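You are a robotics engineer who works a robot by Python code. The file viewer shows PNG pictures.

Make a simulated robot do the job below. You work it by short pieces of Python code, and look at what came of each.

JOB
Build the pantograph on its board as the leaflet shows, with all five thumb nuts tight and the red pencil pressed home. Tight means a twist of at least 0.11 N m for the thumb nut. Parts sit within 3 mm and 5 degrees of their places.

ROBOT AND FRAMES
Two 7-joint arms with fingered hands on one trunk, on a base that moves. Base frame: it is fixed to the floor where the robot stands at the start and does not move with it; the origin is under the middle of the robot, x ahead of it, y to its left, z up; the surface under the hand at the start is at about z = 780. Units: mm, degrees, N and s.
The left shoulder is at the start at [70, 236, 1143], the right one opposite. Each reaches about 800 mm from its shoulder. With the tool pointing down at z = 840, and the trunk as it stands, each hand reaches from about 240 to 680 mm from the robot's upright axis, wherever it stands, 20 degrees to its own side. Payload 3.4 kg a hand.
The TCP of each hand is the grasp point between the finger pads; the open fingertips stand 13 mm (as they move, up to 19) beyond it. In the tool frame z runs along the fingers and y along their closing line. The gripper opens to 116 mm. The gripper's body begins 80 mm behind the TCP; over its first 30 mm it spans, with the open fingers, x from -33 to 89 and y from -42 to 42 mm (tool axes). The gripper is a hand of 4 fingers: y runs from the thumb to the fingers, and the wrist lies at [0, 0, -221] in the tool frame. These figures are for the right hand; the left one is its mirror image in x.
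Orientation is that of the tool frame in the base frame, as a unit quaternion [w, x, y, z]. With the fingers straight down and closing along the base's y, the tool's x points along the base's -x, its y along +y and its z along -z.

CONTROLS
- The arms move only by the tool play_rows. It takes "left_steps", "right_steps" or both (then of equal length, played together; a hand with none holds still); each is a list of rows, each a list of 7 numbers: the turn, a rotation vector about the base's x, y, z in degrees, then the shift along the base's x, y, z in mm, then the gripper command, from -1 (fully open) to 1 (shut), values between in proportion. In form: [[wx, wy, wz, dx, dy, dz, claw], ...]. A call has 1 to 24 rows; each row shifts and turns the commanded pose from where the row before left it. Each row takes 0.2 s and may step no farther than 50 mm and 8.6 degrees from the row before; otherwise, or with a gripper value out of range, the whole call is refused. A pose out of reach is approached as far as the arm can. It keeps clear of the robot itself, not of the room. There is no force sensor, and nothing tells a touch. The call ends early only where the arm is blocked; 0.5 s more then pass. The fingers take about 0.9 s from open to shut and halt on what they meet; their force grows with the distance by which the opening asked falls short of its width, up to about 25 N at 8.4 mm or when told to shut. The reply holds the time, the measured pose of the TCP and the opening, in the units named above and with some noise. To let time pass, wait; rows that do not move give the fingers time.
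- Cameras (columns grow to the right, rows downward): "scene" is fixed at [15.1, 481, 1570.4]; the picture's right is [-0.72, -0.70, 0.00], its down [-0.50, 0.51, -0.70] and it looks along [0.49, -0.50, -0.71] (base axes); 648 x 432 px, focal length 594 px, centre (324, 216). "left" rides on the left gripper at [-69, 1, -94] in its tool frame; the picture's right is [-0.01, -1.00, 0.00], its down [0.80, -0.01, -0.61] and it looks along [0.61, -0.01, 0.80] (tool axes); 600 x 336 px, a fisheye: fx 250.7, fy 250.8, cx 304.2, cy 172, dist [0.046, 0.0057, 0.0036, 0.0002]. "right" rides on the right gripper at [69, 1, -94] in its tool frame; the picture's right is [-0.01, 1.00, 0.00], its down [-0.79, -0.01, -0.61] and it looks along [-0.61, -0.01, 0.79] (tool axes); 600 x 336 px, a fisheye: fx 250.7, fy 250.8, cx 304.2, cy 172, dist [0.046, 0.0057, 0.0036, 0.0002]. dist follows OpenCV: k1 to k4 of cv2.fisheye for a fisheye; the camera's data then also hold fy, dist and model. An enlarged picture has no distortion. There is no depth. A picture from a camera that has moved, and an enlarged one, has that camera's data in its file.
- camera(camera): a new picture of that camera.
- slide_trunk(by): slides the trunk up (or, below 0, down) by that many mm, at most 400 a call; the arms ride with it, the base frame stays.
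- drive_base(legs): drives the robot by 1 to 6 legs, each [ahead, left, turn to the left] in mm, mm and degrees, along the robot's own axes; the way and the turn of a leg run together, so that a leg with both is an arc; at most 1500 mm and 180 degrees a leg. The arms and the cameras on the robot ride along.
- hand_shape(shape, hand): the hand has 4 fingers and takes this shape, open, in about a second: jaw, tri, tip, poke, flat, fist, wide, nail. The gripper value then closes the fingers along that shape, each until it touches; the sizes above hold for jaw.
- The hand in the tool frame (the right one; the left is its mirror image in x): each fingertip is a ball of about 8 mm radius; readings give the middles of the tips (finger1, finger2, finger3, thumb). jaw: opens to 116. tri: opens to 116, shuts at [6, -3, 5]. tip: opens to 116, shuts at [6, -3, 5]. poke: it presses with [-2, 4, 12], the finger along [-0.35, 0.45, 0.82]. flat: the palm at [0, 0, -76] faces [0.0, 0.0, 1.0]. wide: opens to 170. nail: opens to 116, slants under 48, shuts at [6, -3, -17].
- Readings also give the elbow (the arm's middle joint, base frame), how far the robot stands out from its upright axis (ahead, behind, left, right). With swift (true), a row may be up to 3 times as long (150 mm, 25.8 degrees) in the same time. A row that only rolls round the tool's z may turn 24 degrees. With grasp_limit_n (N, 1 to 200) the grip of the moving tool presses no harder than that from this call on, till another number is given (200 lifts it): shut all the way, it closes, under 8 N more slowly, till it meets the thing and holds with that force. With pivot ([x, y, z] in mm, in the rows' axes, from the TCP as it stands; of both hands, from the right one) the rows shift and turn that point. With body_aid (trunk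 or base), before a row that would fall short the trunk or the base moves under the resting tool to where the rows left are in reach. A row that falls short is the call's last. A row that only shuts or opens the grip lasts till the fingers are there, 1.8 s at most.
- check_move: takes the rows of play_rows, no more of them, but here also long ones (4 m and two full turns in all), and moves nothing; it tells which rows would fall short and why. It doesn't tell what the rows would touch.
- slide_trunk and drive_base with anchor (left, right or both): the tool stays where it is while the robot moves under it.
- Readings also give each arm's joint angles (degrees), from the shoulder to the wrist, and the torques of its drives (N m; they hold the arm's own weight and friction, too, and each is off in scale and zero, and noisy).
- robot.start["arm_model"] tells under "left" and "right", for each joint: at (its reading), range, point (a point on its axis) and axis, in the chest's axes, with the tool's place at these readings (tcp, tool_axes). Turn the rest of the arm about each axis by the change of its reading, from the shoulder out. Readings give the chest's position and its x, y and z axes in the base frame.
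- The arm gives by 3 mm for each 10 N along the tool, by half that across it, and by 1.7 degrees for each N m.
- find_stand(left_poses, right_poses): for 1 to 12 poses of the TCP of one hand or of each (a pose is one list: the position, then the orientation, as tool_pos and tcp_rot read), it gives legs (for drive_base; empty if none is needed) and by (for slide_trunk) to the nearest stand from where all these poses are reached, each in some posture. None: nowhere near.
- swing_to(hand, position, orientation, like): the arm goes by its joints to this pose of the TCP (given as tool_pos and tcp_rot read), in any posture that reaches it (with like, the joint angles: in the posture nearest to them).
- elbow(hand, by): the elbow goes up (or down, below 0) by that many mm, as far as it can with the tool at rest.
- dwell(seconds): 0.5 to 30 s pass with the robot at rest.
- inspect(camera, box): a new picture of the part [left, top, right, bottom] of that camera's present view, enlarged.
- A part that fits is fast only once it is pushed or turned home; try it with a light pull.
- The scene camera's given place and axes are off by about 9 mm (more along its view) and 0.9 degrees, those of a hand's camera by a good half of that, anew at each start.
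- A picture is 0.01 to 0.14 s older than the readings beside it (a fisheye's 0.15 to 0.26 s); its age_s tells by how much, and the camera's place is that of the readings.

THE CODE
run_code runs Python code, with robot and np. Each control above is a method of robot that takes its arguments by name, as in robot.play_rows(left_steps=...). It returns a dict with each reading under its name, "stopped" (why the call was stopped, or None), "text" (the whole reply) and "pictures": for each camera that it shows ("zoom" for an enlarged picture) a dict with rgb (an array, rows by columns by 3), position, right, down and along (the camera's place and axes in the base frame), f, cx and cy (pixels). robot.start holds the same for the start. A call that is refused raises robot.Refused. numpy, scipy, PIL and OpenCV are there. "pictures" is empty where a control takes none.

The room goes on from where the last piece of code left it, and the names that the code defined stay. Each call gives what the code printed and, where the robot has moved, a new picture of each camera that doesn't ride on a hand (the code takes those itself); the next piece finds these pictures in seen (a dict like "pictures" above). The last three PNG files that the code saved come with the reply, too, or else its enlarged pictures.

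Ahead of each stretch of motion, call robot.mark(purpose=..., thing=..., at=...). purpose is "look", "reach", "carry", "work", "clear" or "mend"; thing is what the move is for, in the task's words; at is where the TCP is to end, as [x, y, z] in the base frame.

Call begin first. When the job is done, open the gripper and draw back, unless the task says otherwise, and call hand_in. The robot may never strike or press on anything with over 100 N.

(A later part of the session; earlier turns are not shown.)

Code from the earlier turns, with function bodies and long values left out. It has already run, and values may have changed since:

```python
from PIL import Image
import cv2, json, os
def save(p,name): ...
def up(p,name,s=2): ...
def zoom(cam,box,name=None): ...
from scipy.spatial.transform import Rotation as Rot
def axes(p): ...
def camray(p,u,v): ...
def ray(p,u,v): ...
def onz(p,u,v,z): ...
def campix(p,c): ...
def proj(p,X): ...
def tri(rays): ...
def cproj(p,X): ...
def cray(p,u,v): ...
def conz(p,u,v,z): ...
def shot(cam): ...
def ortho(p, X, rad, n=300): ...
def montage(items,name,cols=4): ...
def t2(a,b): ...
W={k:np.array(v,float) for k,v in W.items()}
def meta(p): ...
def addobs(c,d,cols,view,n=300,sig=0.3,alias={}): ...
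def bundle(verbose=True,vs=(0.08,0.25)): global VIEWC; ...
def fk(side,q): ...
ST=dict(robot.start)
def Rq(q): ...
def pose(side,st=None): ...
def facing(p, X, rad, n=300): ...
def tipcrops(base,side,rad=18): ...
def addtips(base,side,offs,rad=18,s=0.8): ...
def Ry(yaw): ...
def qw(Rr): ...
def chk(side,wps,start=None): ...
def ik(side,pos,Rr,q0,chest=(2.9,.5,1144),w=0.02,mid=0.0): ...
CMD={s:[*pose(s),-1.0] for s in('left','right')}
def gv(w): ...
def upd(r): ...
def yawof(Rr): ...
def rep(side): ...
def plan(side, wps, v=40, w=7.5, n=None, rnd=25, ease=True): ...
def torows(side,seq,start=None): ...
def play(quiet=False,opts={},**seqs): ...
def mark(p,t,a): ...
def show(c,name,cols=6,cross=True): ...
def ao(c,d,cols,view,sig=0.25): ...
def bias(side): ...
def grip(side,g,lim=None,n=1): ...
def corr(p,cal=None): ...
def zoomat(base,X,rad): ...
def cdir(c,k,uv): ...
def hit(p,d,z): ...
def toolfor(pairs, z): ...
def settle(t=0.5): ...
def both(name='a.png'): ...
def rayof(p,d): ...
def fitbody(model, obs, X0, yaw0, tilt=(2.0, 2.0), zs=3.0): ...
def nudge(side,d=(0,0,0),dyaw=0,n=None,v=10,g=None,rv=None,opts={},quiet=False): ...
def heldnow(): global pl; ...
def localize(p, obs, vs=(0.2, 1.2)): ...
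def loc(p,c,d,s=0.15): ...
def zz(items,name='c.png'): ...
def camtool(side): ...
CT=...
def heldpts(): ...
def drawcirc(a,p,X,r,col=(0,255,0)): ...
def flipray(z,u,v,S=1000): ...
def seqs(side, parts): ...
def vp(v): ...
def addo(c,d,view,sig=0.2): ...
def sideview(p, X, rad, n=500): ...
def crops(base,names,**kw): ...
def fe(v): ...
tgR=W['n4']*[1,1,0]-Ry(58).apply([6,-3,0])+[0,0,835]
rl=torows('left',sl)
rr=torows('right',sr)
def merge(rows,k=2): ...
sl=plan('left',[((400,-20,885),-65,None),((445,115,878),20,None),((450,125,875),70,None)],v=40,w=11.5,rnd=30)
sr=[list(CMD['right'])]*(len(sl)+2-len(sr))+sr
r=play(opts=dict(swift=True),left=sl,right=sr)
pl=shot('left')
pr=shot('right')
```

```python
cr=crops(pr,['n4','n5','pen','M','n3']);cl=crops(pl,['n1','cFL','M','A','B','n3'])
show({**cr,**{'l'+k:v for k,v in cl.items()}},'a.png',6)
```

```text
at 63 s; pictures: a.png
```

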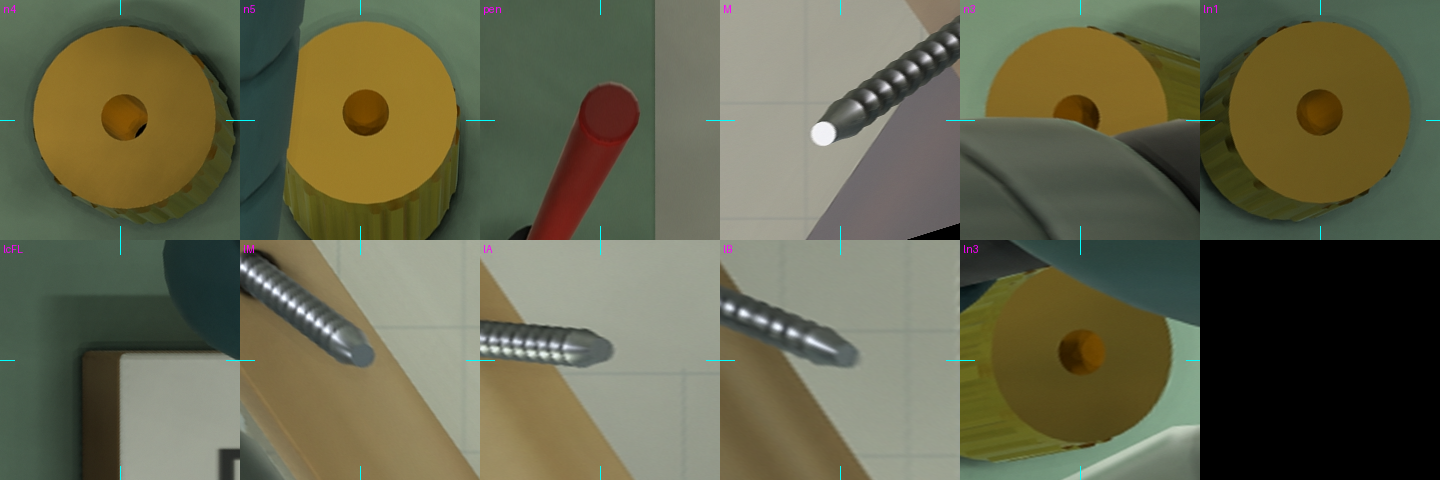

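```python
addo(cr,dict(n4=(124.5,117.5),n5=(365.5,112.5),pen=(609,112),M=(823,133),n3=(1076,117.5)),'R6',0.15)
addo(cl,dict(n1=(1319.5,112),cFL=(120,353),M=(362.5,355),A=(602,351),B=(847,356),n3=(1082,352.5)),'L8',0.15)
bundle(['P','M','A','T','B','pen','n1','n2','n3','n4','n5'],vs=(0.15,0.9))
pl['vc']=VIEWC['L8'];pr['vc']=VIEWC['R6'];print(pl['vc'],pr['vc'])
def truepose(p):
    side=p['cam'];oc,Ac=camtool(side);o,A=corr(p);Rt=Rot.from_matrix(A@Ac.T);t=o-Rt.apply(oc)
    print(side,'true',t,'true-cmd',t-CMD[side][0],np.degrees((Rt*CMD[side][1].inv()).as_rotvec()),'true-read',t-pose(side)[0]);return t,Rt
for s_,p in(('left',pl),('right',pr)):
    CT[s_].append((meta(p),*pose(s_)));print(s_,pose(s_)[1].inv().apply(p['position']-pose(s_)[0]))
t,Rt=truepose(pr);truepose(pl)
print('nut in tool',Rt.inv().apply(W['n4']-t))
```

```text
left [ 0.22  0.54  0.29  0.03 -1.79  6.81] +- [0.07 0.08 0.08 0.39 0.37 0.51]
right [ 0.75 -0.11  0.56  1.97  0.51  6.64] +- [0.07 0.08 0.08 0.44 0.38 0.58]
scene [ 0.21 -0.5   0.7  -5.49 -2.15 -2.87] +- [0.06 0.08 0.07 1.42 1.15 1.3 ]
rms 0.08987006786248374 worst [('S', 'ringT', 0.57), ('S', 'A', 0.34), ('R0', 'P', 0.22), ('L0', 'Psh', 0.19), ('S', 'T', 0.19), ('S', 'B', 0.17)]
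P [217.33  80.56 824.49] [0.47 0.46 0.58]
M [331.39  -0.1  830.41] [0.37 0.38 0.54]
A [446.67 -80.63 830.38] [0.36 0.38 0.54]
T [216.92 -80.53 830.41] [0.45 0.47 0.55]
B [ 331.89 -160.71  830.41] [0.39 0.39 0.55]
pen [ 528.55 -235.49  874.88] [0.56 0.48 0.63]
n1 [525.27  98.79 792.51] [0.43 0.44 0.57]
n2 [503.34  21.27 792.5 ] [0.39 0.41 0.56]
n3 [526.96 -43.65 792.51] [0.38 0.39 0.56]
n4 [ 519.76 -167.36  792.5 ] [0.4  0.4  0.56]
n5 [ 604.85 -208.15  792.53] [0.52 0.51 0.57]
[ 0.02  0.01  0.03 -0.6   0.28  0.4 ] [-0.02 -0.02 -0.05  0.38 -0.11  0.88]
left [-70.39  -0.03 -93.84]
right [ 69.28  -0.6  -94.05]
right true [ 519.25 -159.11  834.66] true-cmd [-1.12  1.44 -0.34] [-0.04 -0.12  0.23] true-read [ 0.95  0.69 -0.84]
left true [450.49 124.5  874.78] true-cmd [ 0.49 -0.5  -0.22] [-0.03  0.14 -0.18] true-read [ 0.69  0.4  -0.72]
nut in tool [ 6.77 -4.69 42.17]
at 63 s; pictures: none, as the robot has not moved
```

```python
def toolray(side,u,v):
    oc,Ac=camtool(side);return oc,Ac@camray(pr if side=='right' else pl,u,v)
for u,v in[(512/2,(922-672)/2),(685/2,(918-672)/2)]:
    o,d=toolray('right',u,v);print(o+d*(19-o[0])/d[0])
for u,v in[(527/2,(255)/2),(677/2,(258)/2)]:
    o,d=toolray('left',u,v);print(o+d*(-19-o[0])/d[0])
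PIN={'right':np.array([19.,0,0]),'left':np.array([-19.,0,0])}
want=W['n4']*[1,1,0]-Rt.apply(PIN['right'])*[1,1,0]+[0,0,794.4];d=want-t;print(d)
c=CMD['right']
mark('reach','thumb nut',want)
s=plan('right',[(c[0]+d*[1,1,0]+[0,0,-18],None,gv(34)),(c[0]+d,None,gv(34))],v=12,rnd=8)
print(len(s));play(right=s);settle();rep('right');print(ST['right_fingertips'])
pr=shot('right');ps=shot('scene');up(pr,'a.png')
cr=crops(pr,['n4','n5','pen','M','n3']);show(cr,'b.png',5)
zz([(ps,W['n4'],30),(pr,W['n4'],30)])
```

```text
[ 19.   -18.9    7.96]
[19.   18.31  8.07]
[-19.    16.51   5.47]
[-19.   -14.69   4.32]
[ 10.51   7.9  -40.26]
6
t=64.7 right pos [ 528.8 -152.3  797.5] yaw 58.15 err [-2.08  0.35  2.76] rot err [-0.1  -0.06  0.15] w 33.4 q [68.4, 28.8, -90.6, 72.8, 74.6, -73.9, -101.8]
t=65.2 right pos [ 528.8 -152.2  797.5] yaw 58.15 err [-2.08  0.45  2.76] rot err [-0.2  -0.11  0.15] w 33.4 q [68.4, 28.8, -90.6, 72.8, 74.5, -73.9, -101.7]
[[19.0, 24.4, 5.2], [-19.2, 25.3, 5.6], [-19.3, -24.3, 5.2], [18.6, -24.3, 5.5]]
at 65 s; pictures: scene, a.png, b.png, c.png
```

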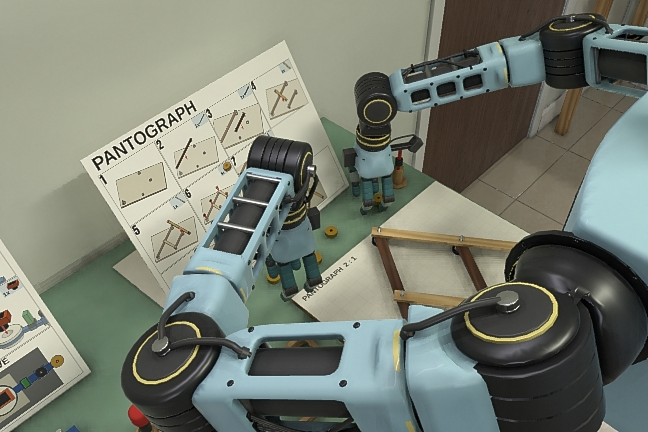

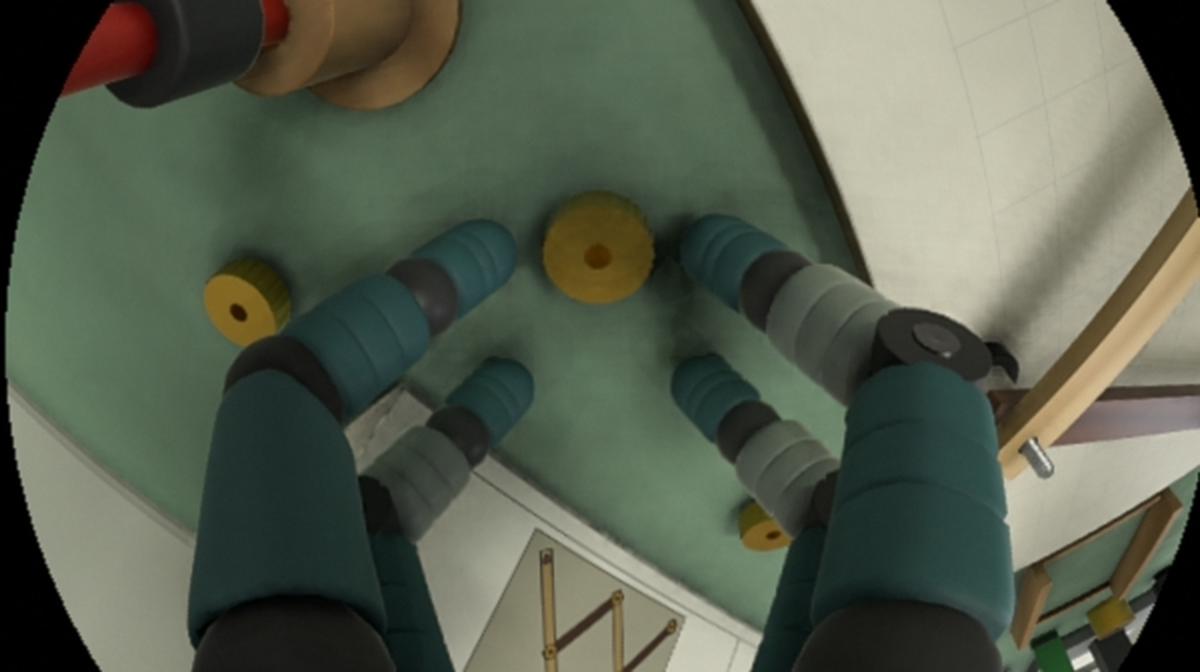

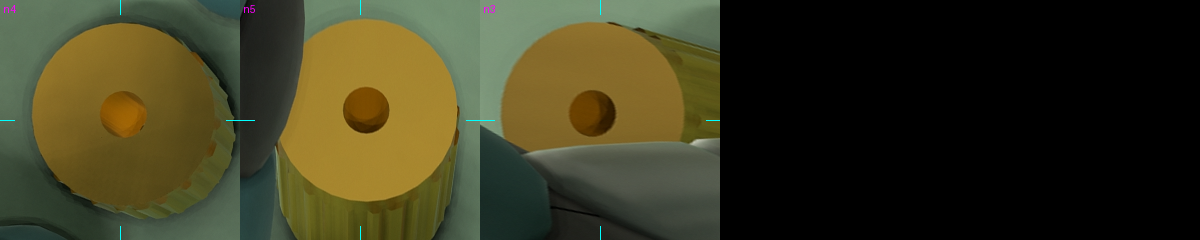

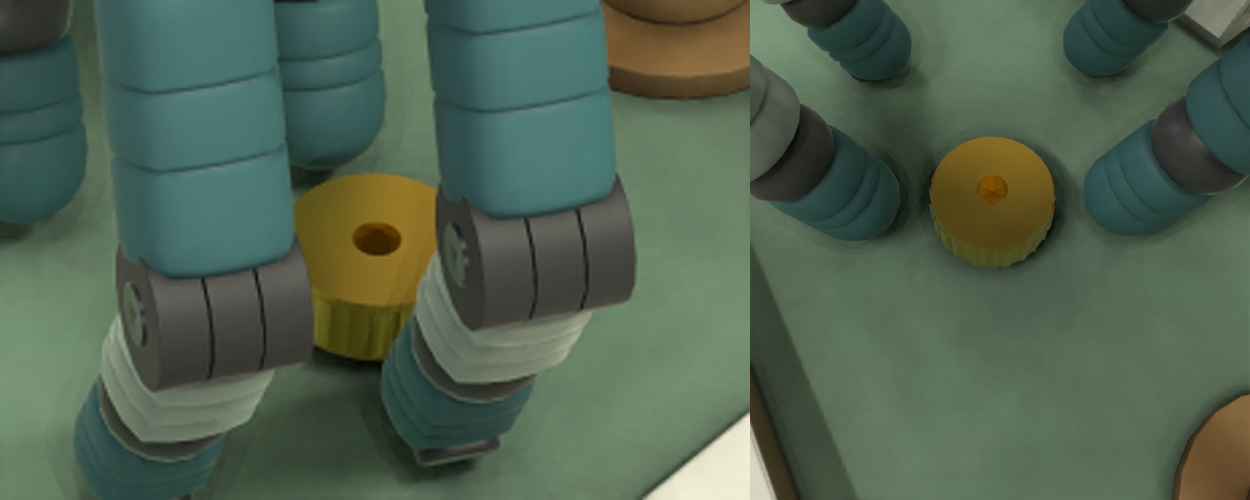

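```python
print(ST['right_joint torques'],ST['chest position'],ST['trunk travel left (down, up)'])
localize(pr,[(W[k],cdir(cr,k,uv),.1) for k,uv in dict(n4=(123.5,114.5),n5=(366,110),n3=(592.5,113)).items()],vs=(.1,1.))
t,Rt=truepose(pr);print('nut in tool',Rt.inv().apply(W['n4']-t))
tl,Rl=pose('left')
z1=zoomat(ps,t+Rt.apply([0,24,8]),28);z2=zoomat(ps,tl+Rl.apply([0,0,5]),35)
def dot(a,p,X,col=(255,255,0)):
    uv=cproj(p,X)-.5;cv2.circle(a,(int(uv[0]),int(uv[1])),2,col,-1)
a1=np.asarray(z1['rgb']).astype(np.uint8).copy();a2=np.asarray(z2['rgb']).astype(np.uint8).copy()
for f in ST['right_fingertips']:
    X=t+Rt.apply(f);dot(a1,z1,X);dot(a1,z1,X*[1,1,0]+[0,0,780.4],(255,0,0))
for f in ST['left_fingertips']:
    X=tl+Rl.apply(f);dot(a2,z2,X);dot(a2,z2,X-[0,0,8],(255,0,0))
Image.fromarray(np.hstack([a1,a2])).resize((1944,648),Image.LANCZOS).save('a.png')
```

```text
[12.7, 1.23, 6.0, 1.1, 0.05, 0.17, -0.02] [4.2, 0.3, 1205.0] [-710.0, 230.0]
view [ 0.06 -0.02 -0.04  0.83 -0.08  0.82] res [0.04 0.02 0.04]
right true [ 529.51 -151.23  795.98] true-cmd [-1.37  1.42  1.24] [-0.06 -0.06  0.19] true-read [ 0.71  0.97 -1.52]
nut in tool [18.85 -0.21  3.49]
at 65 s; pictures: a.png
```

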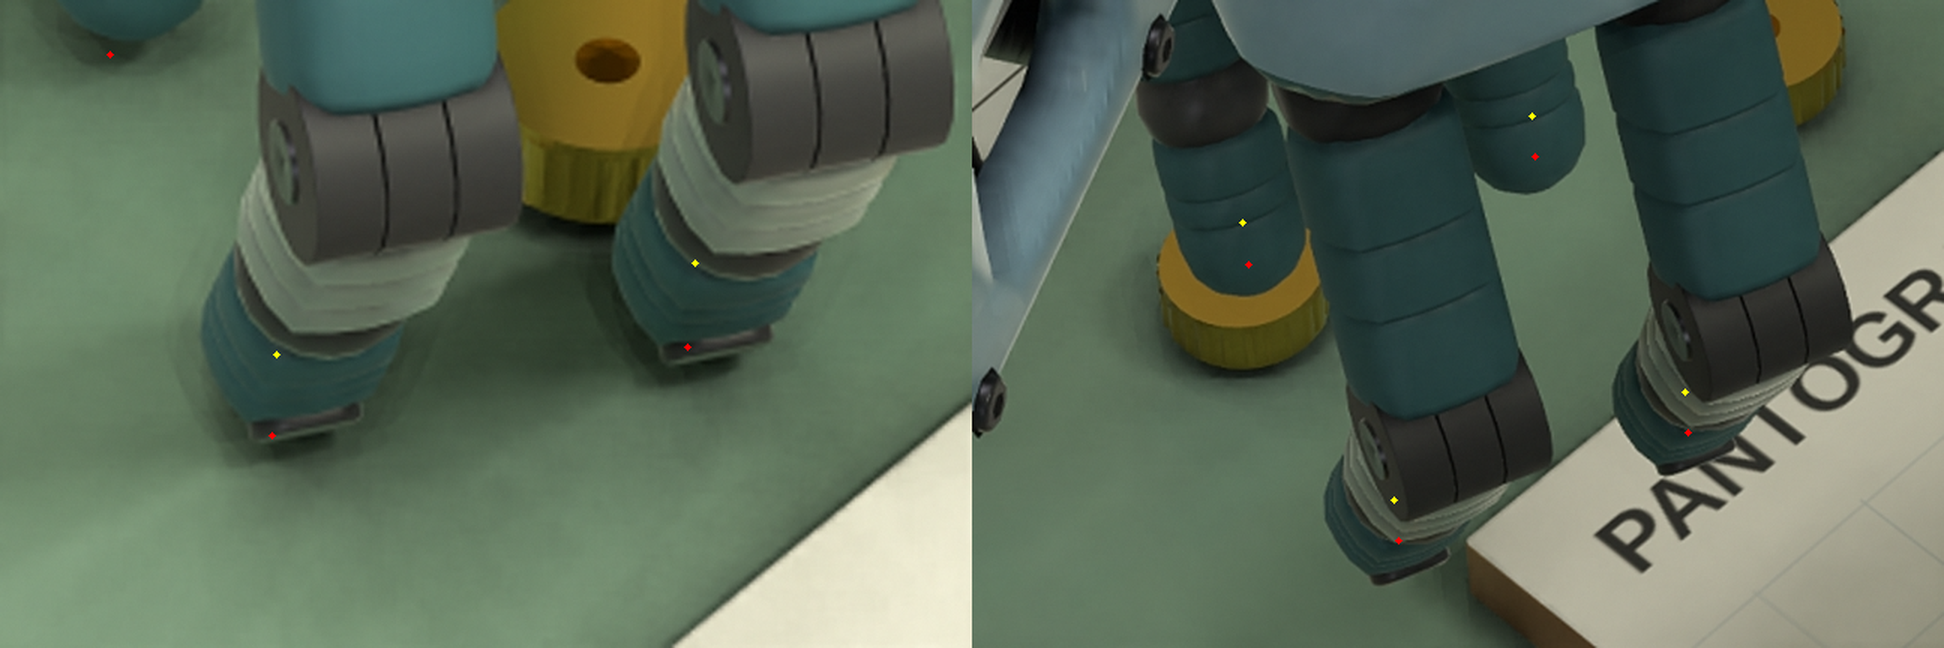

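```python
nudge('right',(0,0,-1.3),n=1,quiet=True)
r=grip('right',gv(10),10);print(ST['right_fingertips'],ST['right_joint torques'])
pr=shot('right');ps=shot('scene');up(pr,'a.png')
cr=crops(pr,['n4','n5','n3']);show(cr,'b.png',5)
zz([(ps,W['n4'],30),(pr,W['n4'],30)])
```

```text
t=66.9 right pos [ 530.3 -152.   795. ] yaw 58.15 err [-0.58  0.65  1.56] rot err [-0.1  -0.06  0.15] w 17.7 q [68.3, 28.8, -90.7, 72.8, 74.5, -73.8, -101.7]
[[19.6, 17.3, 4.0], [-19.0, 7.3, 0.8], [-18.8, -8.2, 1.1], [19.4, -16.1, 4.2]] [12.23, 0.59, 6.08, 1.53, 0.05, 0.17, 0.08]
at 67 s; pictures: scene, a.png, b.png, c.png
```

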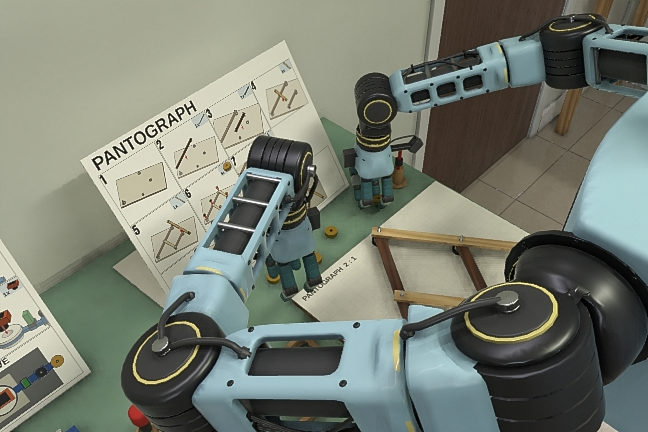

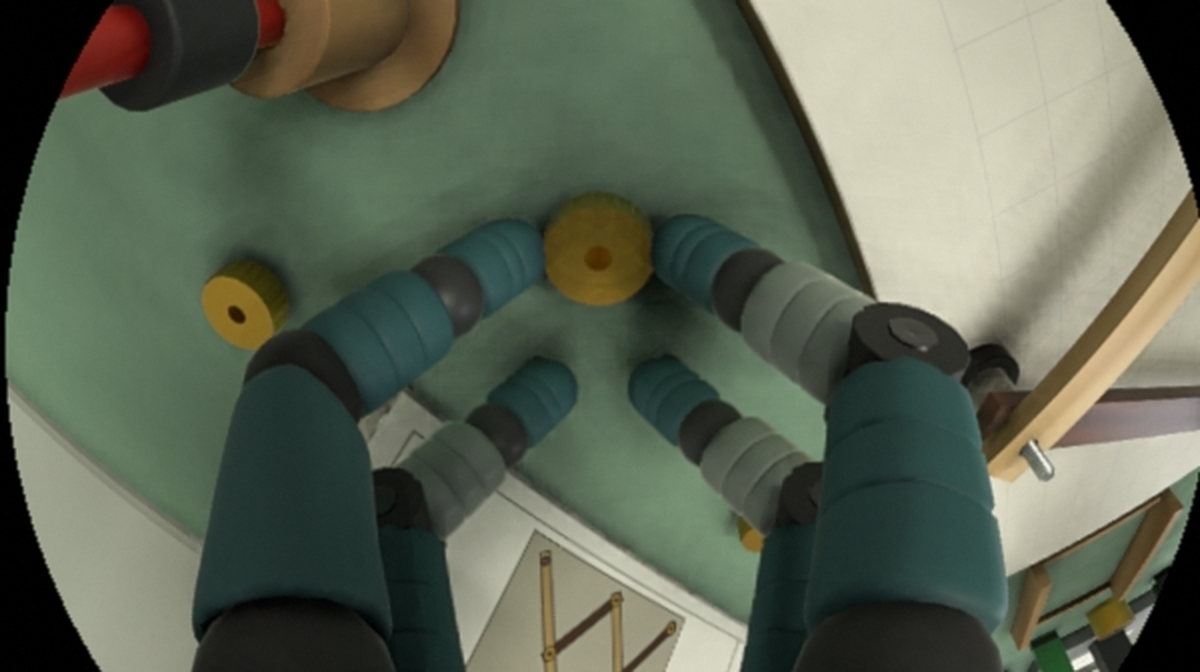

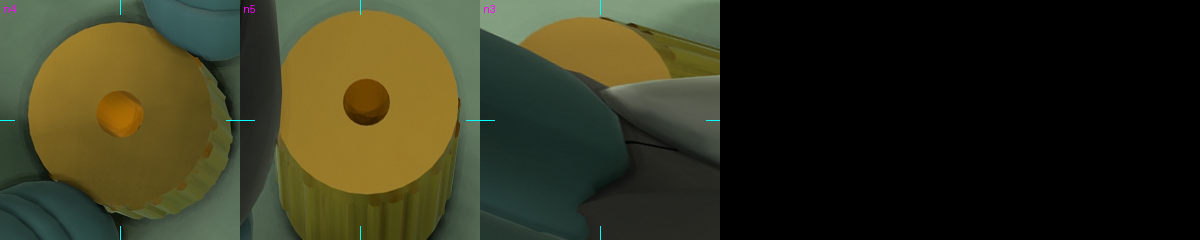

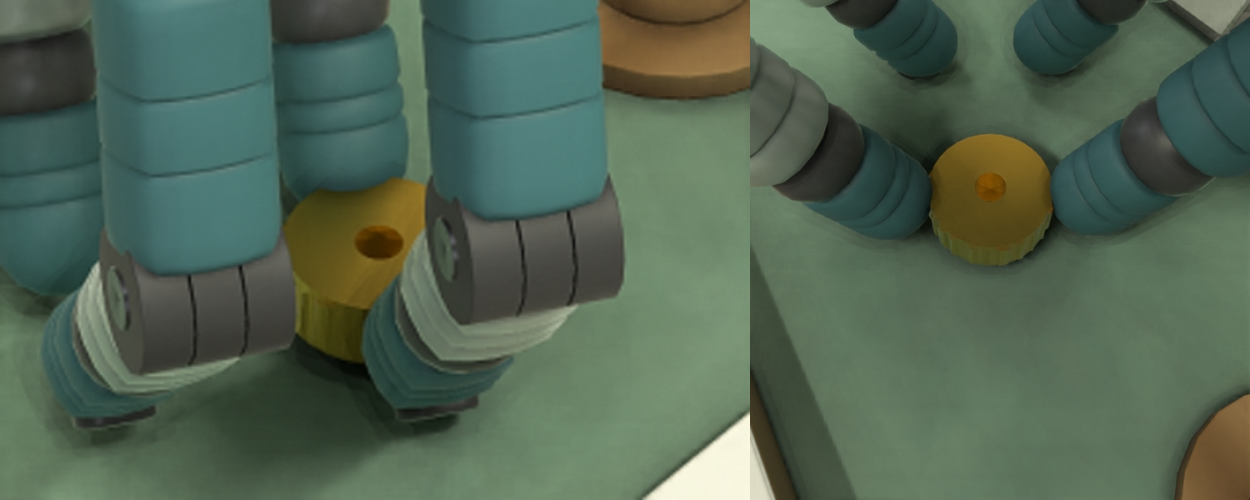

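```python
localize(pr,[(W[k],cdir(cr,k,uv),.1) for k,uv in dict(n4=(120,114),n5=(366.5,102.5)).items()],vs=(.1,1.))
t,Rt=truepose(pr);NT=Rt.inv().apply(W['n4']-t);print('nut in tool',NT)
def chestnow(): return np.array(ST['chest position'])
def q7at(side,pos,yaw):
    q,e=ik(side,pos,Ry(yaw),np.array(ST[side+'_joint angles']),chest=chestnow());return np.round(q),round(e,1)
for y in(120,135,145):print(y,q7at('right',W['B']-Ry(y).apply(NT)+[0,0,17],y))
yw=135;tg=W['B']+[0,0,17.5]-Ry(yw).apply(NT);b=np.array([-1.2,1.2,0.5]);c=CMD['right'][0]
s=seqs('right',[([(c+[0,0,16],None,None)],dict(n=2)),([(c+[0,0,66],None,None),(tg-b+[0,0,14],yw,None),(tg-b,yw,None)],dict(v=26,w=8,rnd=16))])
print(len(s),np.array([[*a[0],yawof(a[1])] for a in s]))
ck=robot.check_move(right_steps=torows('right',s))['text'];print(ck)
if ck.startswith('every'):
    mark('carry','thumb nut',tg)
    play(right=s);settle();rep('right');print(ST['right_fingertips'])
    pl=shot('left');pr=shot('right');ps=shot('scene');both()
```

```text
view [ 0.01  0.04 -0.03  0.54 -0.6   1.46] res [0.03 0.03]
right true [ 529.6  -151.16  795.1 ] true-cmd [-1.28  1.49  1.66] [-0.01 -0.08  0.17] true-read [-0.7   0.84  0.1 ]
nut in tool [18.96 -0.18  2.6 ]
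120 (array([  72.,   51., -101.,  129.,   66.,  -79., -128.]), np.float64(0.0))
135 (array([  74.,   52., -103.,  130.,   66.,  -78., -143.]), np.float64(0.0))
145 (array([  75.,   53., -104.,  131.,   66.,  -77., -153.]), np.float64(0.0))
16 [[ 530.88 -152.65  801.44   58.  ]
 [ 530.88 -152.65  809.44   58.  ]
 [ 530.88 -152.65  822.01   58.  ]
 [ 530.88 -152.65  844.64   58.  ]
 [ 522.12 -152.48  859.59   61.19]
 [ 500.92 -152.08  860.09   68.92]
 [ 479.69 -151.67  860.55   76.65]
 [ 458.46 -151.27  861.01   84.39]
 [ 437.23 -150.87  861.46   92.12]
 [ 416.   -150.46  861.92   99.86]
 [ 394.77 -150.06  862.38  107.59]
 [ 373.54 -149.65  862.84  115.33]
 [ 352.31 -149.25  863.3   123.06]
 [ 331.09 -148.85  863.76  130.8 ]
 [ 320.03 -148.64  858.24  134.83]
 [ 319.55 -148.63  850.01  135.  ]]
every row is in reach
right fingertips at the last pose, as now bent (base frame): [[319.0, -174.0, 847.0], [299.0, -140.0, 850.0], [310.0, -129.0, 850.0], [343.0, -151.0, 847.0]]
t=70.7 right pos [ 317.4 -150.   851.8] yaw 134.97 err [-2.15 -1.37  1.79] rot err [ 0.06 -0.15 -0.03] w 16.8 q [72.3, 53.2, -100.5, 131.3, 65.2, -78.9, -143.4]
t=71.2 right pos [ 317.3 -150.   851.7] yaw 134.97 err [-2.25 -1.37  1.69] rot err [ 0.06 -0.15 -0.03] w 16.8 q [72.3, 53.2, -100.5, 131.3, 65.2, -78.9, -143.4]
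[[19.6, 17.3, 4.0], [-18.7, 5.8, 1.9], [-19.3, -6.4, 0.8], [19.4, -16.1, 4.2]]
at 71 s; pictures: scene, a.png
```

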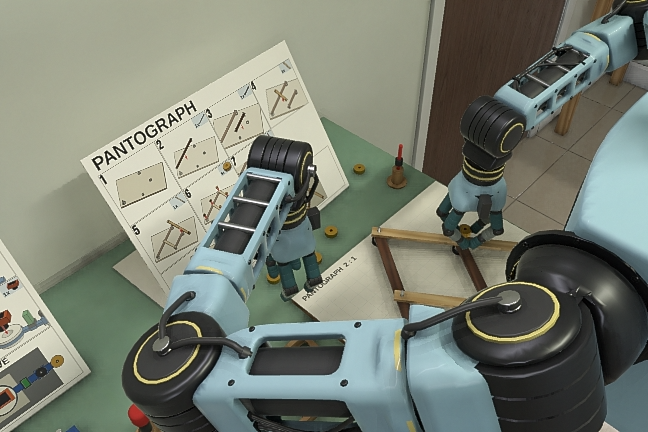

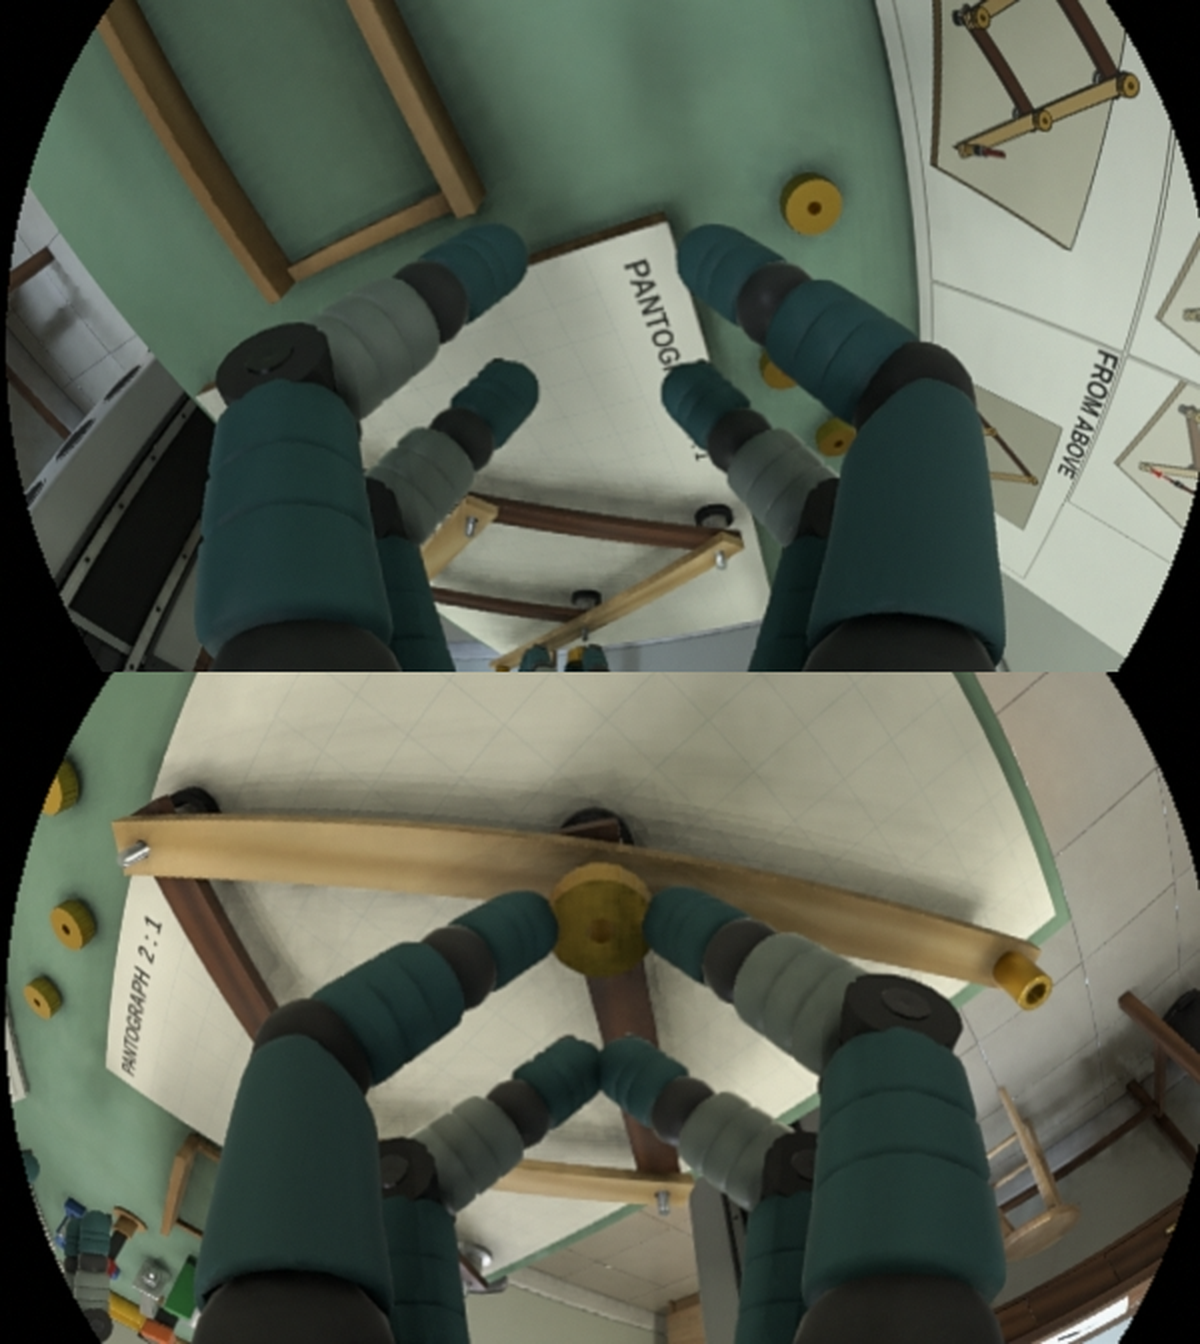

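```python
t,Rt=pose('right');pts=dict(W);pts['nut']=t+Rt.apply(NT);W['S']=2*W['B']-W['A']+[0,0,6]
pts['S']=W['S']
cr=crops(pr,['nut','A','T','n2','n1','cFL','cNR','S'],pts=pts);cs=crops(ps,['nut','B'],pts=pts);cl=crops(pl,['M','A','n1','cFL'])
show({**cr,**{'s'+k:v for k,v in cs.items()},**{'l'+k:v for k,v in cl.items()}},'a.png',7)
montage([(sideview(pl,W['B']+[0,0,6],24,600),'l'),(sideview(ps,W['B']+[0,0,6],24,600),'s'),(sideview(pr,W['B']+[0,0,12],30,600),'r')],'b.png',3)
```

```text
at 71 s; pictures: a.png, b.png
```

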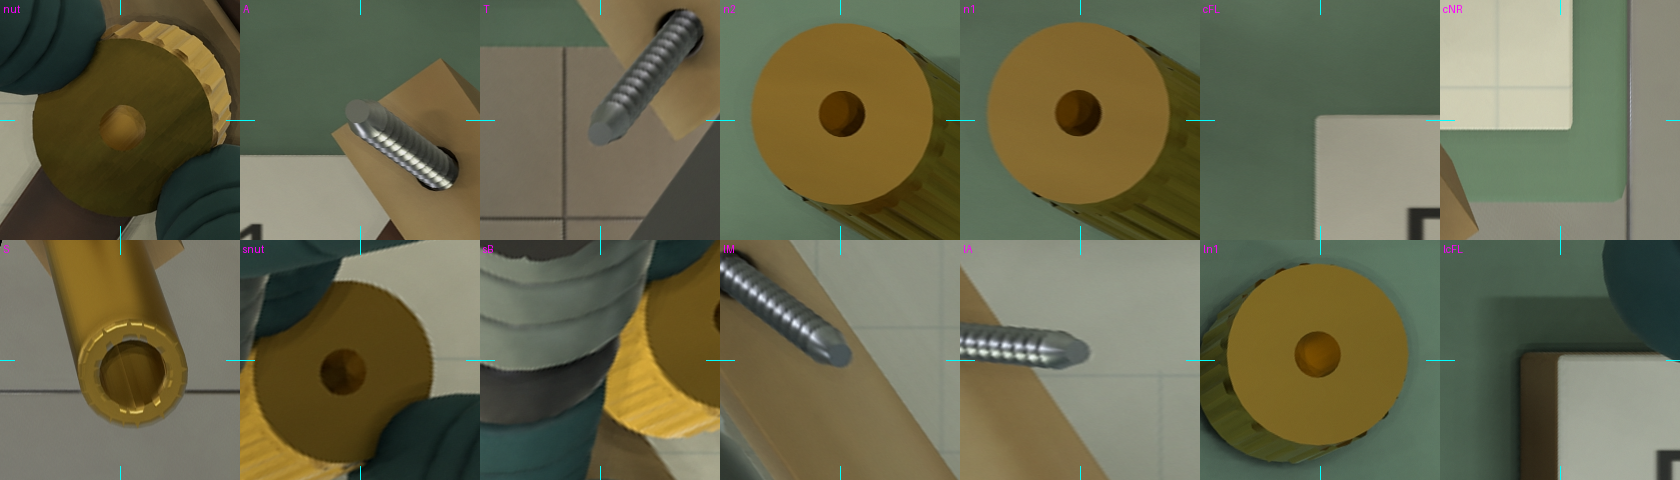

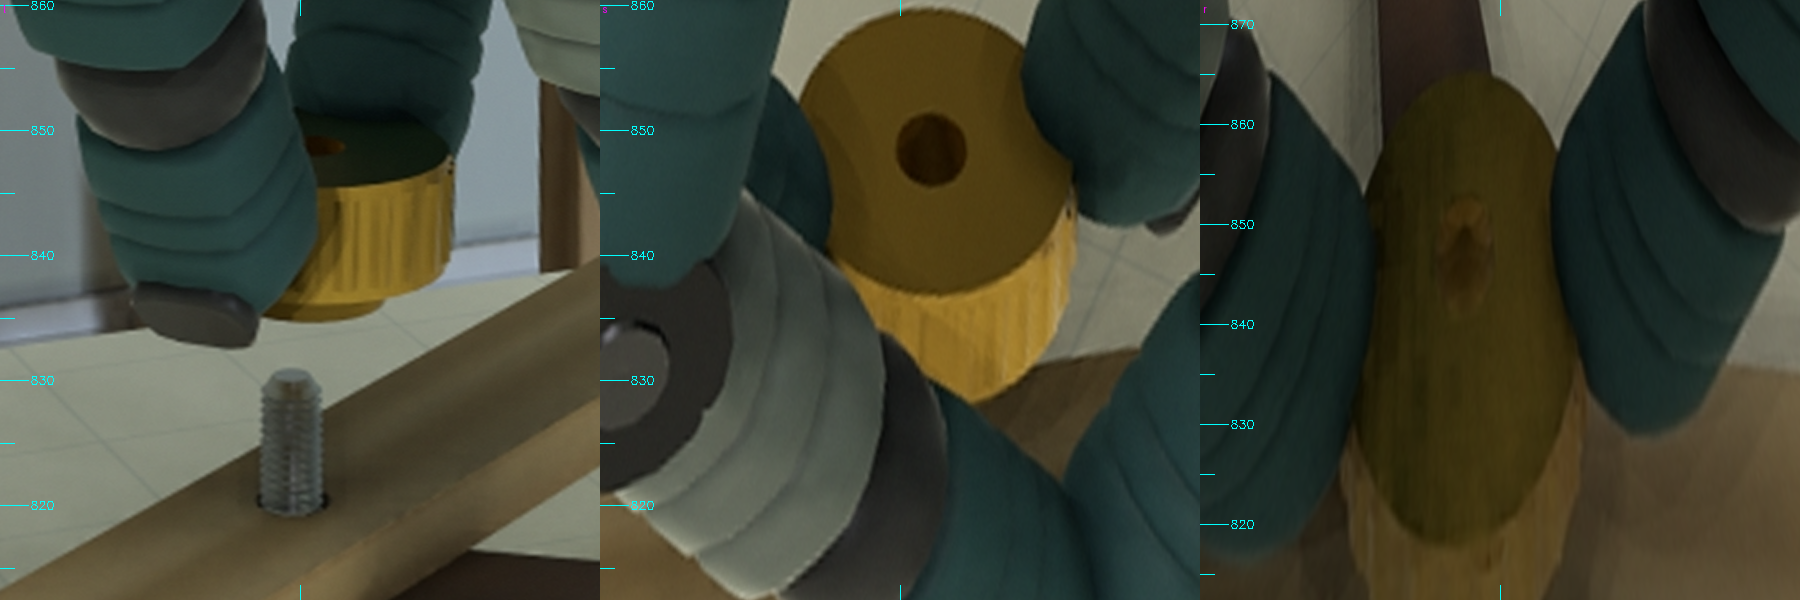

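```python
loc(pr,cr,dict(A=(358,111),T=(600,133),n2=(842,113.5),n1=(1078,113),cFL=(1315,115),cNR=(1573,129)))
loc(pl,cl,dict(M=(839,355),A=(1078,352),n1=(1317.5,354),cFL=(1558,355)))
X,e=tri([rayof(pr,cdir(cr,'nut',(123,127.5))),rayof(ps,cdir(cs,'nut',(343,372)))]);print('nut',X,e,'minus B',X-W['B'])
t,Rt=truepose(pr);print('in tool',Rt.inv().apply(X-t))
o,A=corr(pl);d=(W['B']-o)*[1,1,0];d/=np.linalg.norm(d);rl=np.cross(d,[0,0,1.]);print('left-view lateral',(X-W['B'])@rl,'seen',(314-292)/12.5)
print('S',hit(pr,cdir(cr,'S',(133,374)),836.6))
```

```text
view [ 0.   -0.03 -0.03 -0.64  0.06  1.36] res [0.3  0.23 0.21 0.08 0.07 0.18]
view [-0.06 -0.06  0.06 -0.33  0.09  0.5 ] res [0.1  0.11 0.03 0.04]
nut [ 329.81 -162.39  847.82] [np.float64(0.11071159404993376), np.float64(0.11071159404995178)] minus B [-2.08 -1.68 17.41]
right true [ 316.66 -148.9   850.65] true-cmd [-2.89 -0.27  0.64] [ 0.12 -0.12 -0.03] true-read [-0.64  1.1  -1.05]
in tool [18.83  0.24  2.83]
left-view lateral 1.2988606344947193 seen 1.76
S [ 217.09 -240.74  836.6 ]
at 71 s; pictures: none, as the robot has not moved
```

```python
NT=Rt.inv().apply(X-t)
c=CMD['right'];d=np.array([2.45,1.55,0])
mark('carry','thumb nut',pose('right')[0]+d+[0,0,-8.4])
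s=seqs('right',[([(c[0]+d+[0,0,-1.5],None,None)],dict(n=1)),([(c[0]+d+[0,0,-8.4],None,None)],dict(n=3))])
play(right=s);settle();rep('right');print(ST['right_fingertips'],ST['right_joint torques'])
def look_nut(stud,obs='left',name='b.png'):
    global pl,pr,ps
    pl=shot('left');pr=shot('right');ps=shot('scene')
    po=pl if obs=='left' else pr;pw=pr if obs=='left' else pl
    z=zoomat(pw,W[stud]+[0,0,6],28)
    a=cv2.resize(np.asarray(z['rgb']).astype(np.uint8),(600,600))
    montage([(sideview(po,W[stud]+[0,0,2],24,600),obs),(sideview(ps,W[stud]+[0,0,2],24,600),'s'),(a,'own')],name,3)
look_nut('B')
```

```text
t=72.2 right pos [ 320.9 -146.7  842. ] yaw 134.97 err [-1.1   0.38  0.39] rot err [-0.   -0.   -0.03] w 16.8 q [71.5, 52.1, -100.9, 129.8, 64.4, -78.3, -143.4]
t=72.7 right pos [ 321.  -146.4  841.8] yaw 134.97 err [-1.    0.68  0.19] rot err [ 0.06 -0.15 -0.03] w 16.4 q [71.5, 52.0, -100.9, 129.8, 64.3, -78.2, -143.3]
[[19.6, 17.3, 4.0], [-18.7, 5.8, 1.9], [-19.3, -6.4, 0.8], [19.4, -16.1, 4.2]] [8.01, 0.82, 5.67, 2.19, 0.04, 0.16, 0.05]
at 73 s; pictures: scene, b.png
```

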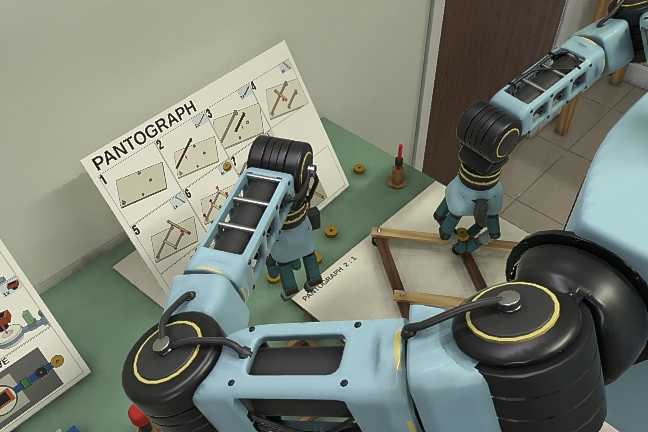

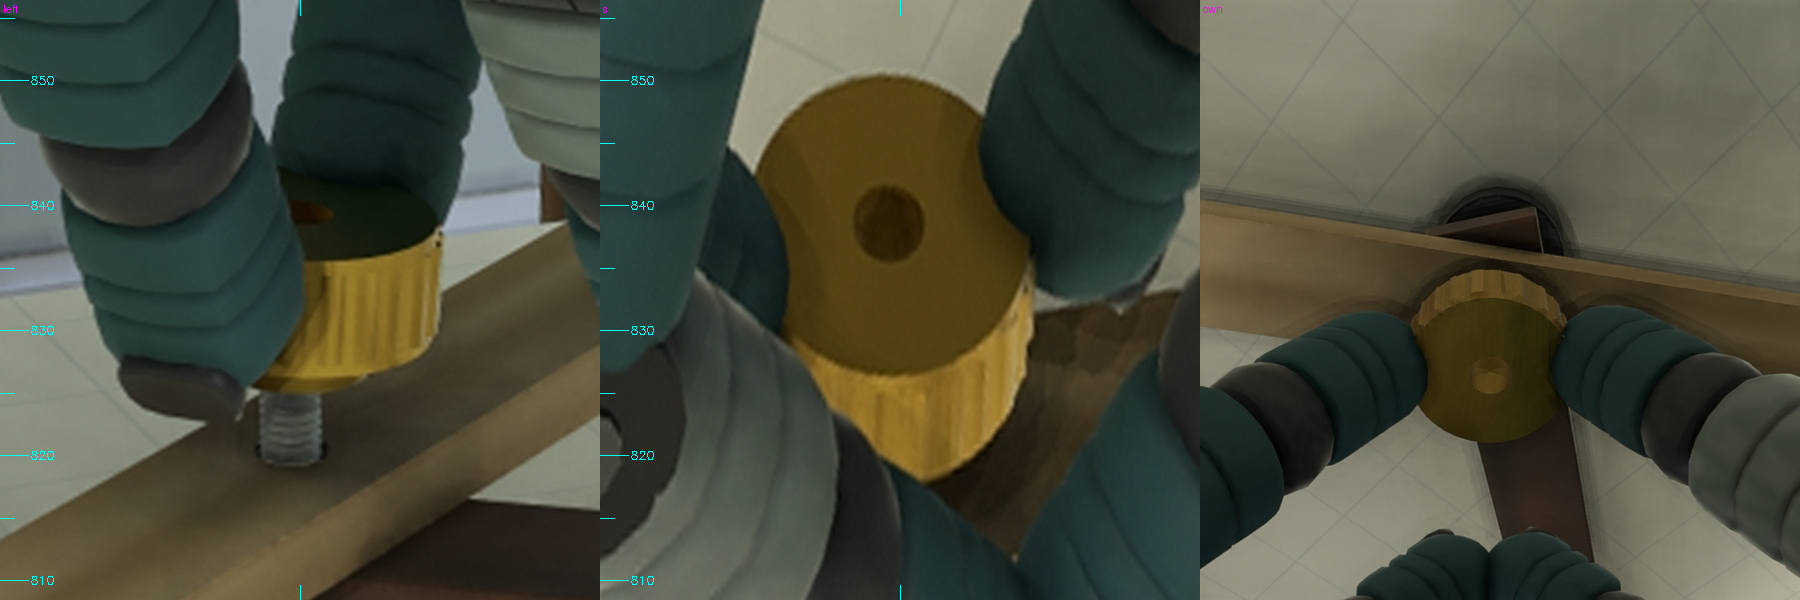

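```python
nudge('right',(0,0,-2.5),n=2,quiet=True);settle();rep('right');print(ST['right_fingertips'],ST['right_joint torques'])
look_nut('B')
```

```text
t=73.9 right pos [ 320.2 -147.5  840. ] yaw 134.97 err [-1.8  -0.42  0.89] rot err [ 0.06 -0.15 -0.03] w 16.1 q [71.2, 52.1, -101.1, 129.5, 64.0, -77.9, -143.5]
[[18.6, 15.7, 4.6], [-18.7, 5.8, 1.9], [-19.3, -6.4, 0.8], [19.2, -16.7, 4.2]] [7.63, 1.19, 5.62, 2.13, 0.01, 0.23, 0.0]
at 74 s; pictures: scene, b.png
```

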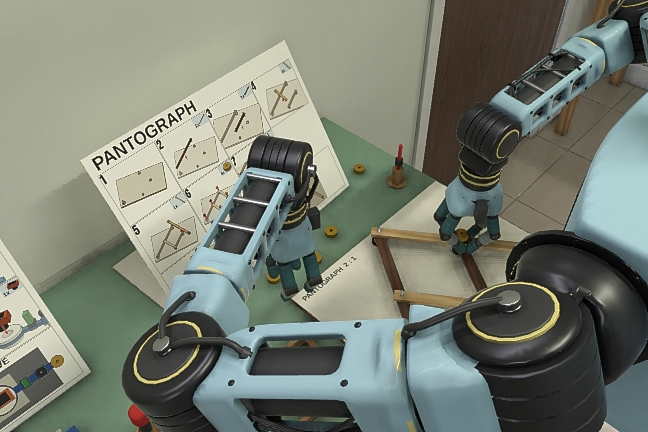

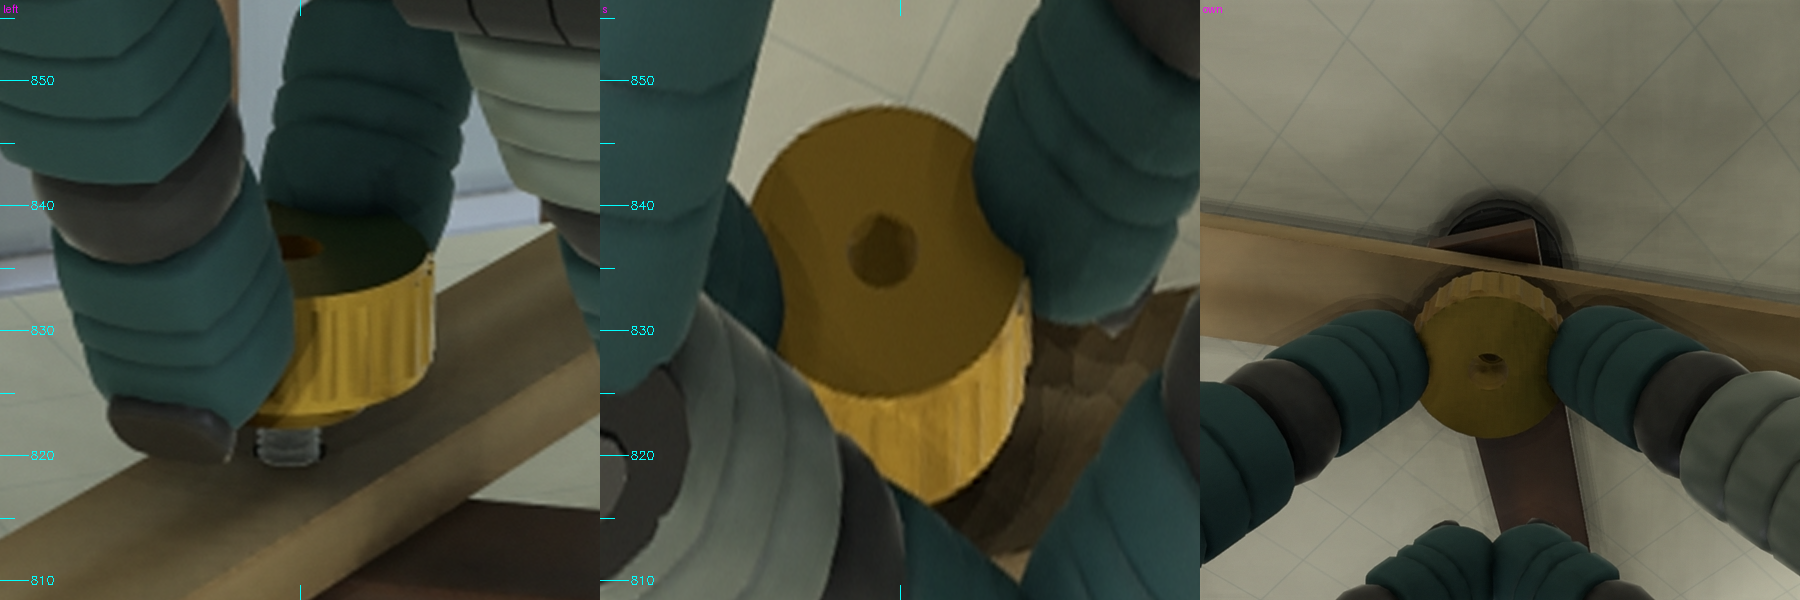

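```python
nudge('right',(0,0,-2.5),n=2,quiet=True);settle();rep('right');print(ST['right_fingertips'],ST['right_joint torques'])
look_nut('B')
```

```text
t=75.0 right pos [ 321.  -146.9  837.5] yaw 134.97 err [-1.    0.18  0.89] rot err [ 0.06 -0.15 -0.03] w 16.2 q [71.0, 52.1, -101.3, 129.5, 63.5, -77.7, -143.4]
[[18.6, 15.7, 4.6], [-18.7, 5.8, 1.9], [-19.3, -6.4, 0.8], [19.2, -16.7, 4.2]] [7.42, 1.07, 5.06, 2.31, 0.2, 0.28, 0.04]
at 75 s; pictures: scene, b.png
```

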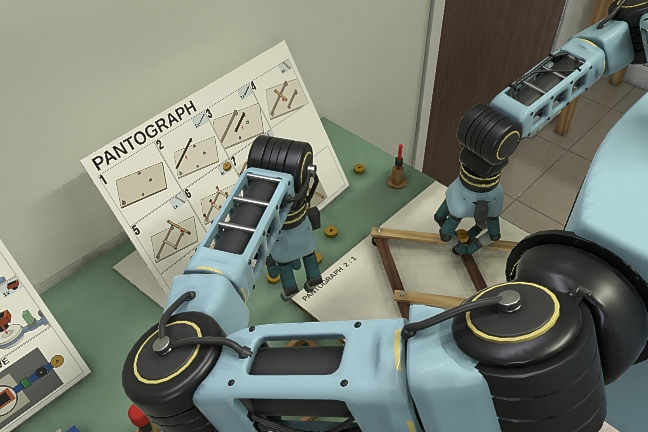

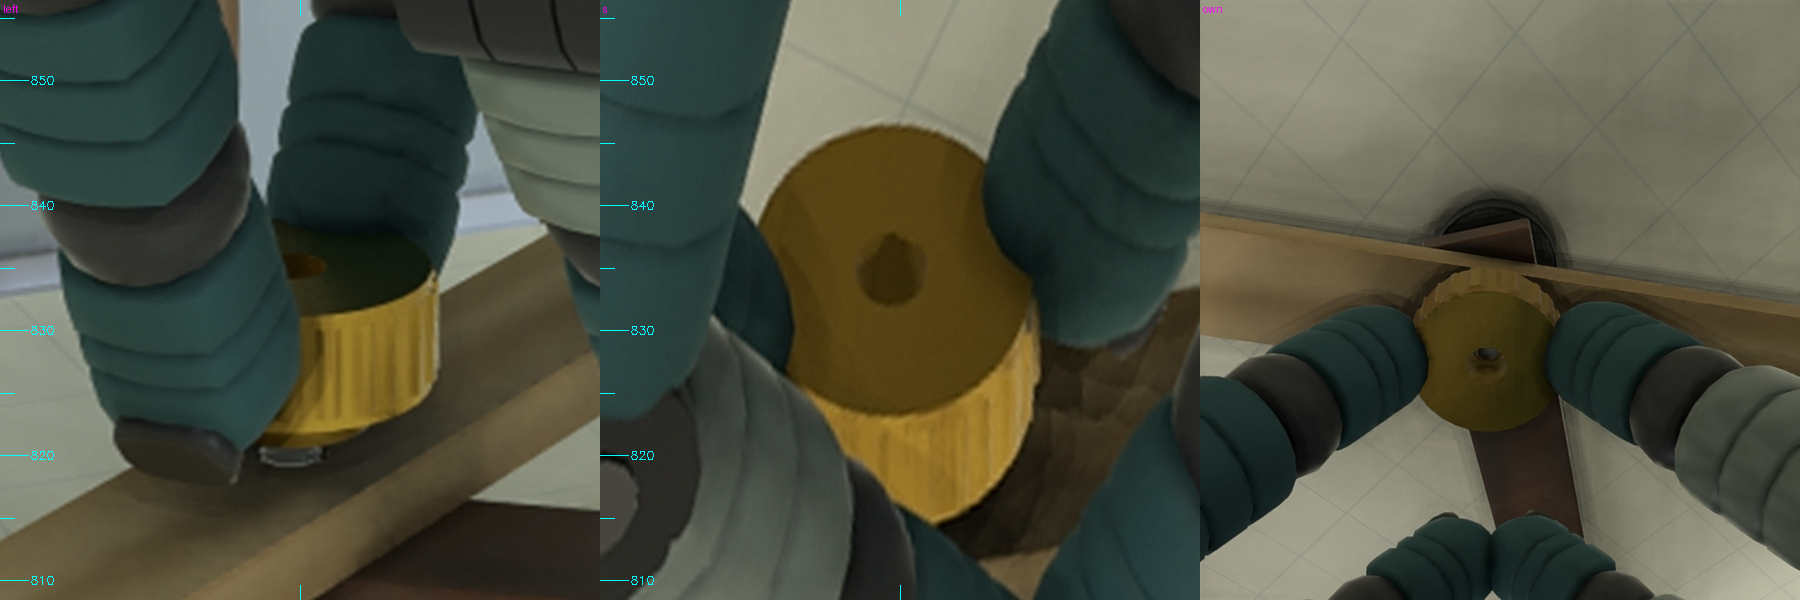

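```python
def rollrows(total,step,g,ease=True):
    n=int(np.ceil(abs(total)/step+(1.0 if ease else 0)));wt=np.ones(n)
    if ease and n>=3: wt[0]=.5;wt[-1]=.5
    a=wt/wt.sum()*total
    gs=[g]*n if np.isscalar(g) else list(g)
    return [[0.,0.,float(x),0.,0.,0.,float(y)] for x,y in zip(a,gs)]
def turn(side,total,step=15,g=None,lim=None,check=False,pin=None,ease=True):
    c=CMD[side];g=c[2] if g is None else g
    off=c[1].apply(PIN[side] if pin is None else pin);rows=rollrows(total,step,g,ease)
    kw={side+'_steps':rows,'pivot':[float(x) for x in off]}
    if check: return robot.check_move(**kw)['text']
    if lim: kw['grasp_limit_n']=lim
    r=upd(robot.play_rows(**kw))
    Rz=Rot.from_euler('z',total,degrees=True);CMD[side]=[c[0]+off-Rz.apply(off),Rz*c[1],rows[-1][6]]
    if r['stopped']: print('STOPPED',r['text'])
    return r
try: print(turn('right',-300,check=True))
except robot.Refused as e: print('refused',e)
```

```text
every row is in reach
right fingertips at the last pose, as now bent (base frame): [[338.0, -176.0, 834.0], [299.0, -176.0, 837.0], [295.0, -163.0, 837.0], [329.0, -144.0, 834.0]]
at 75 s; pictures: scene
```

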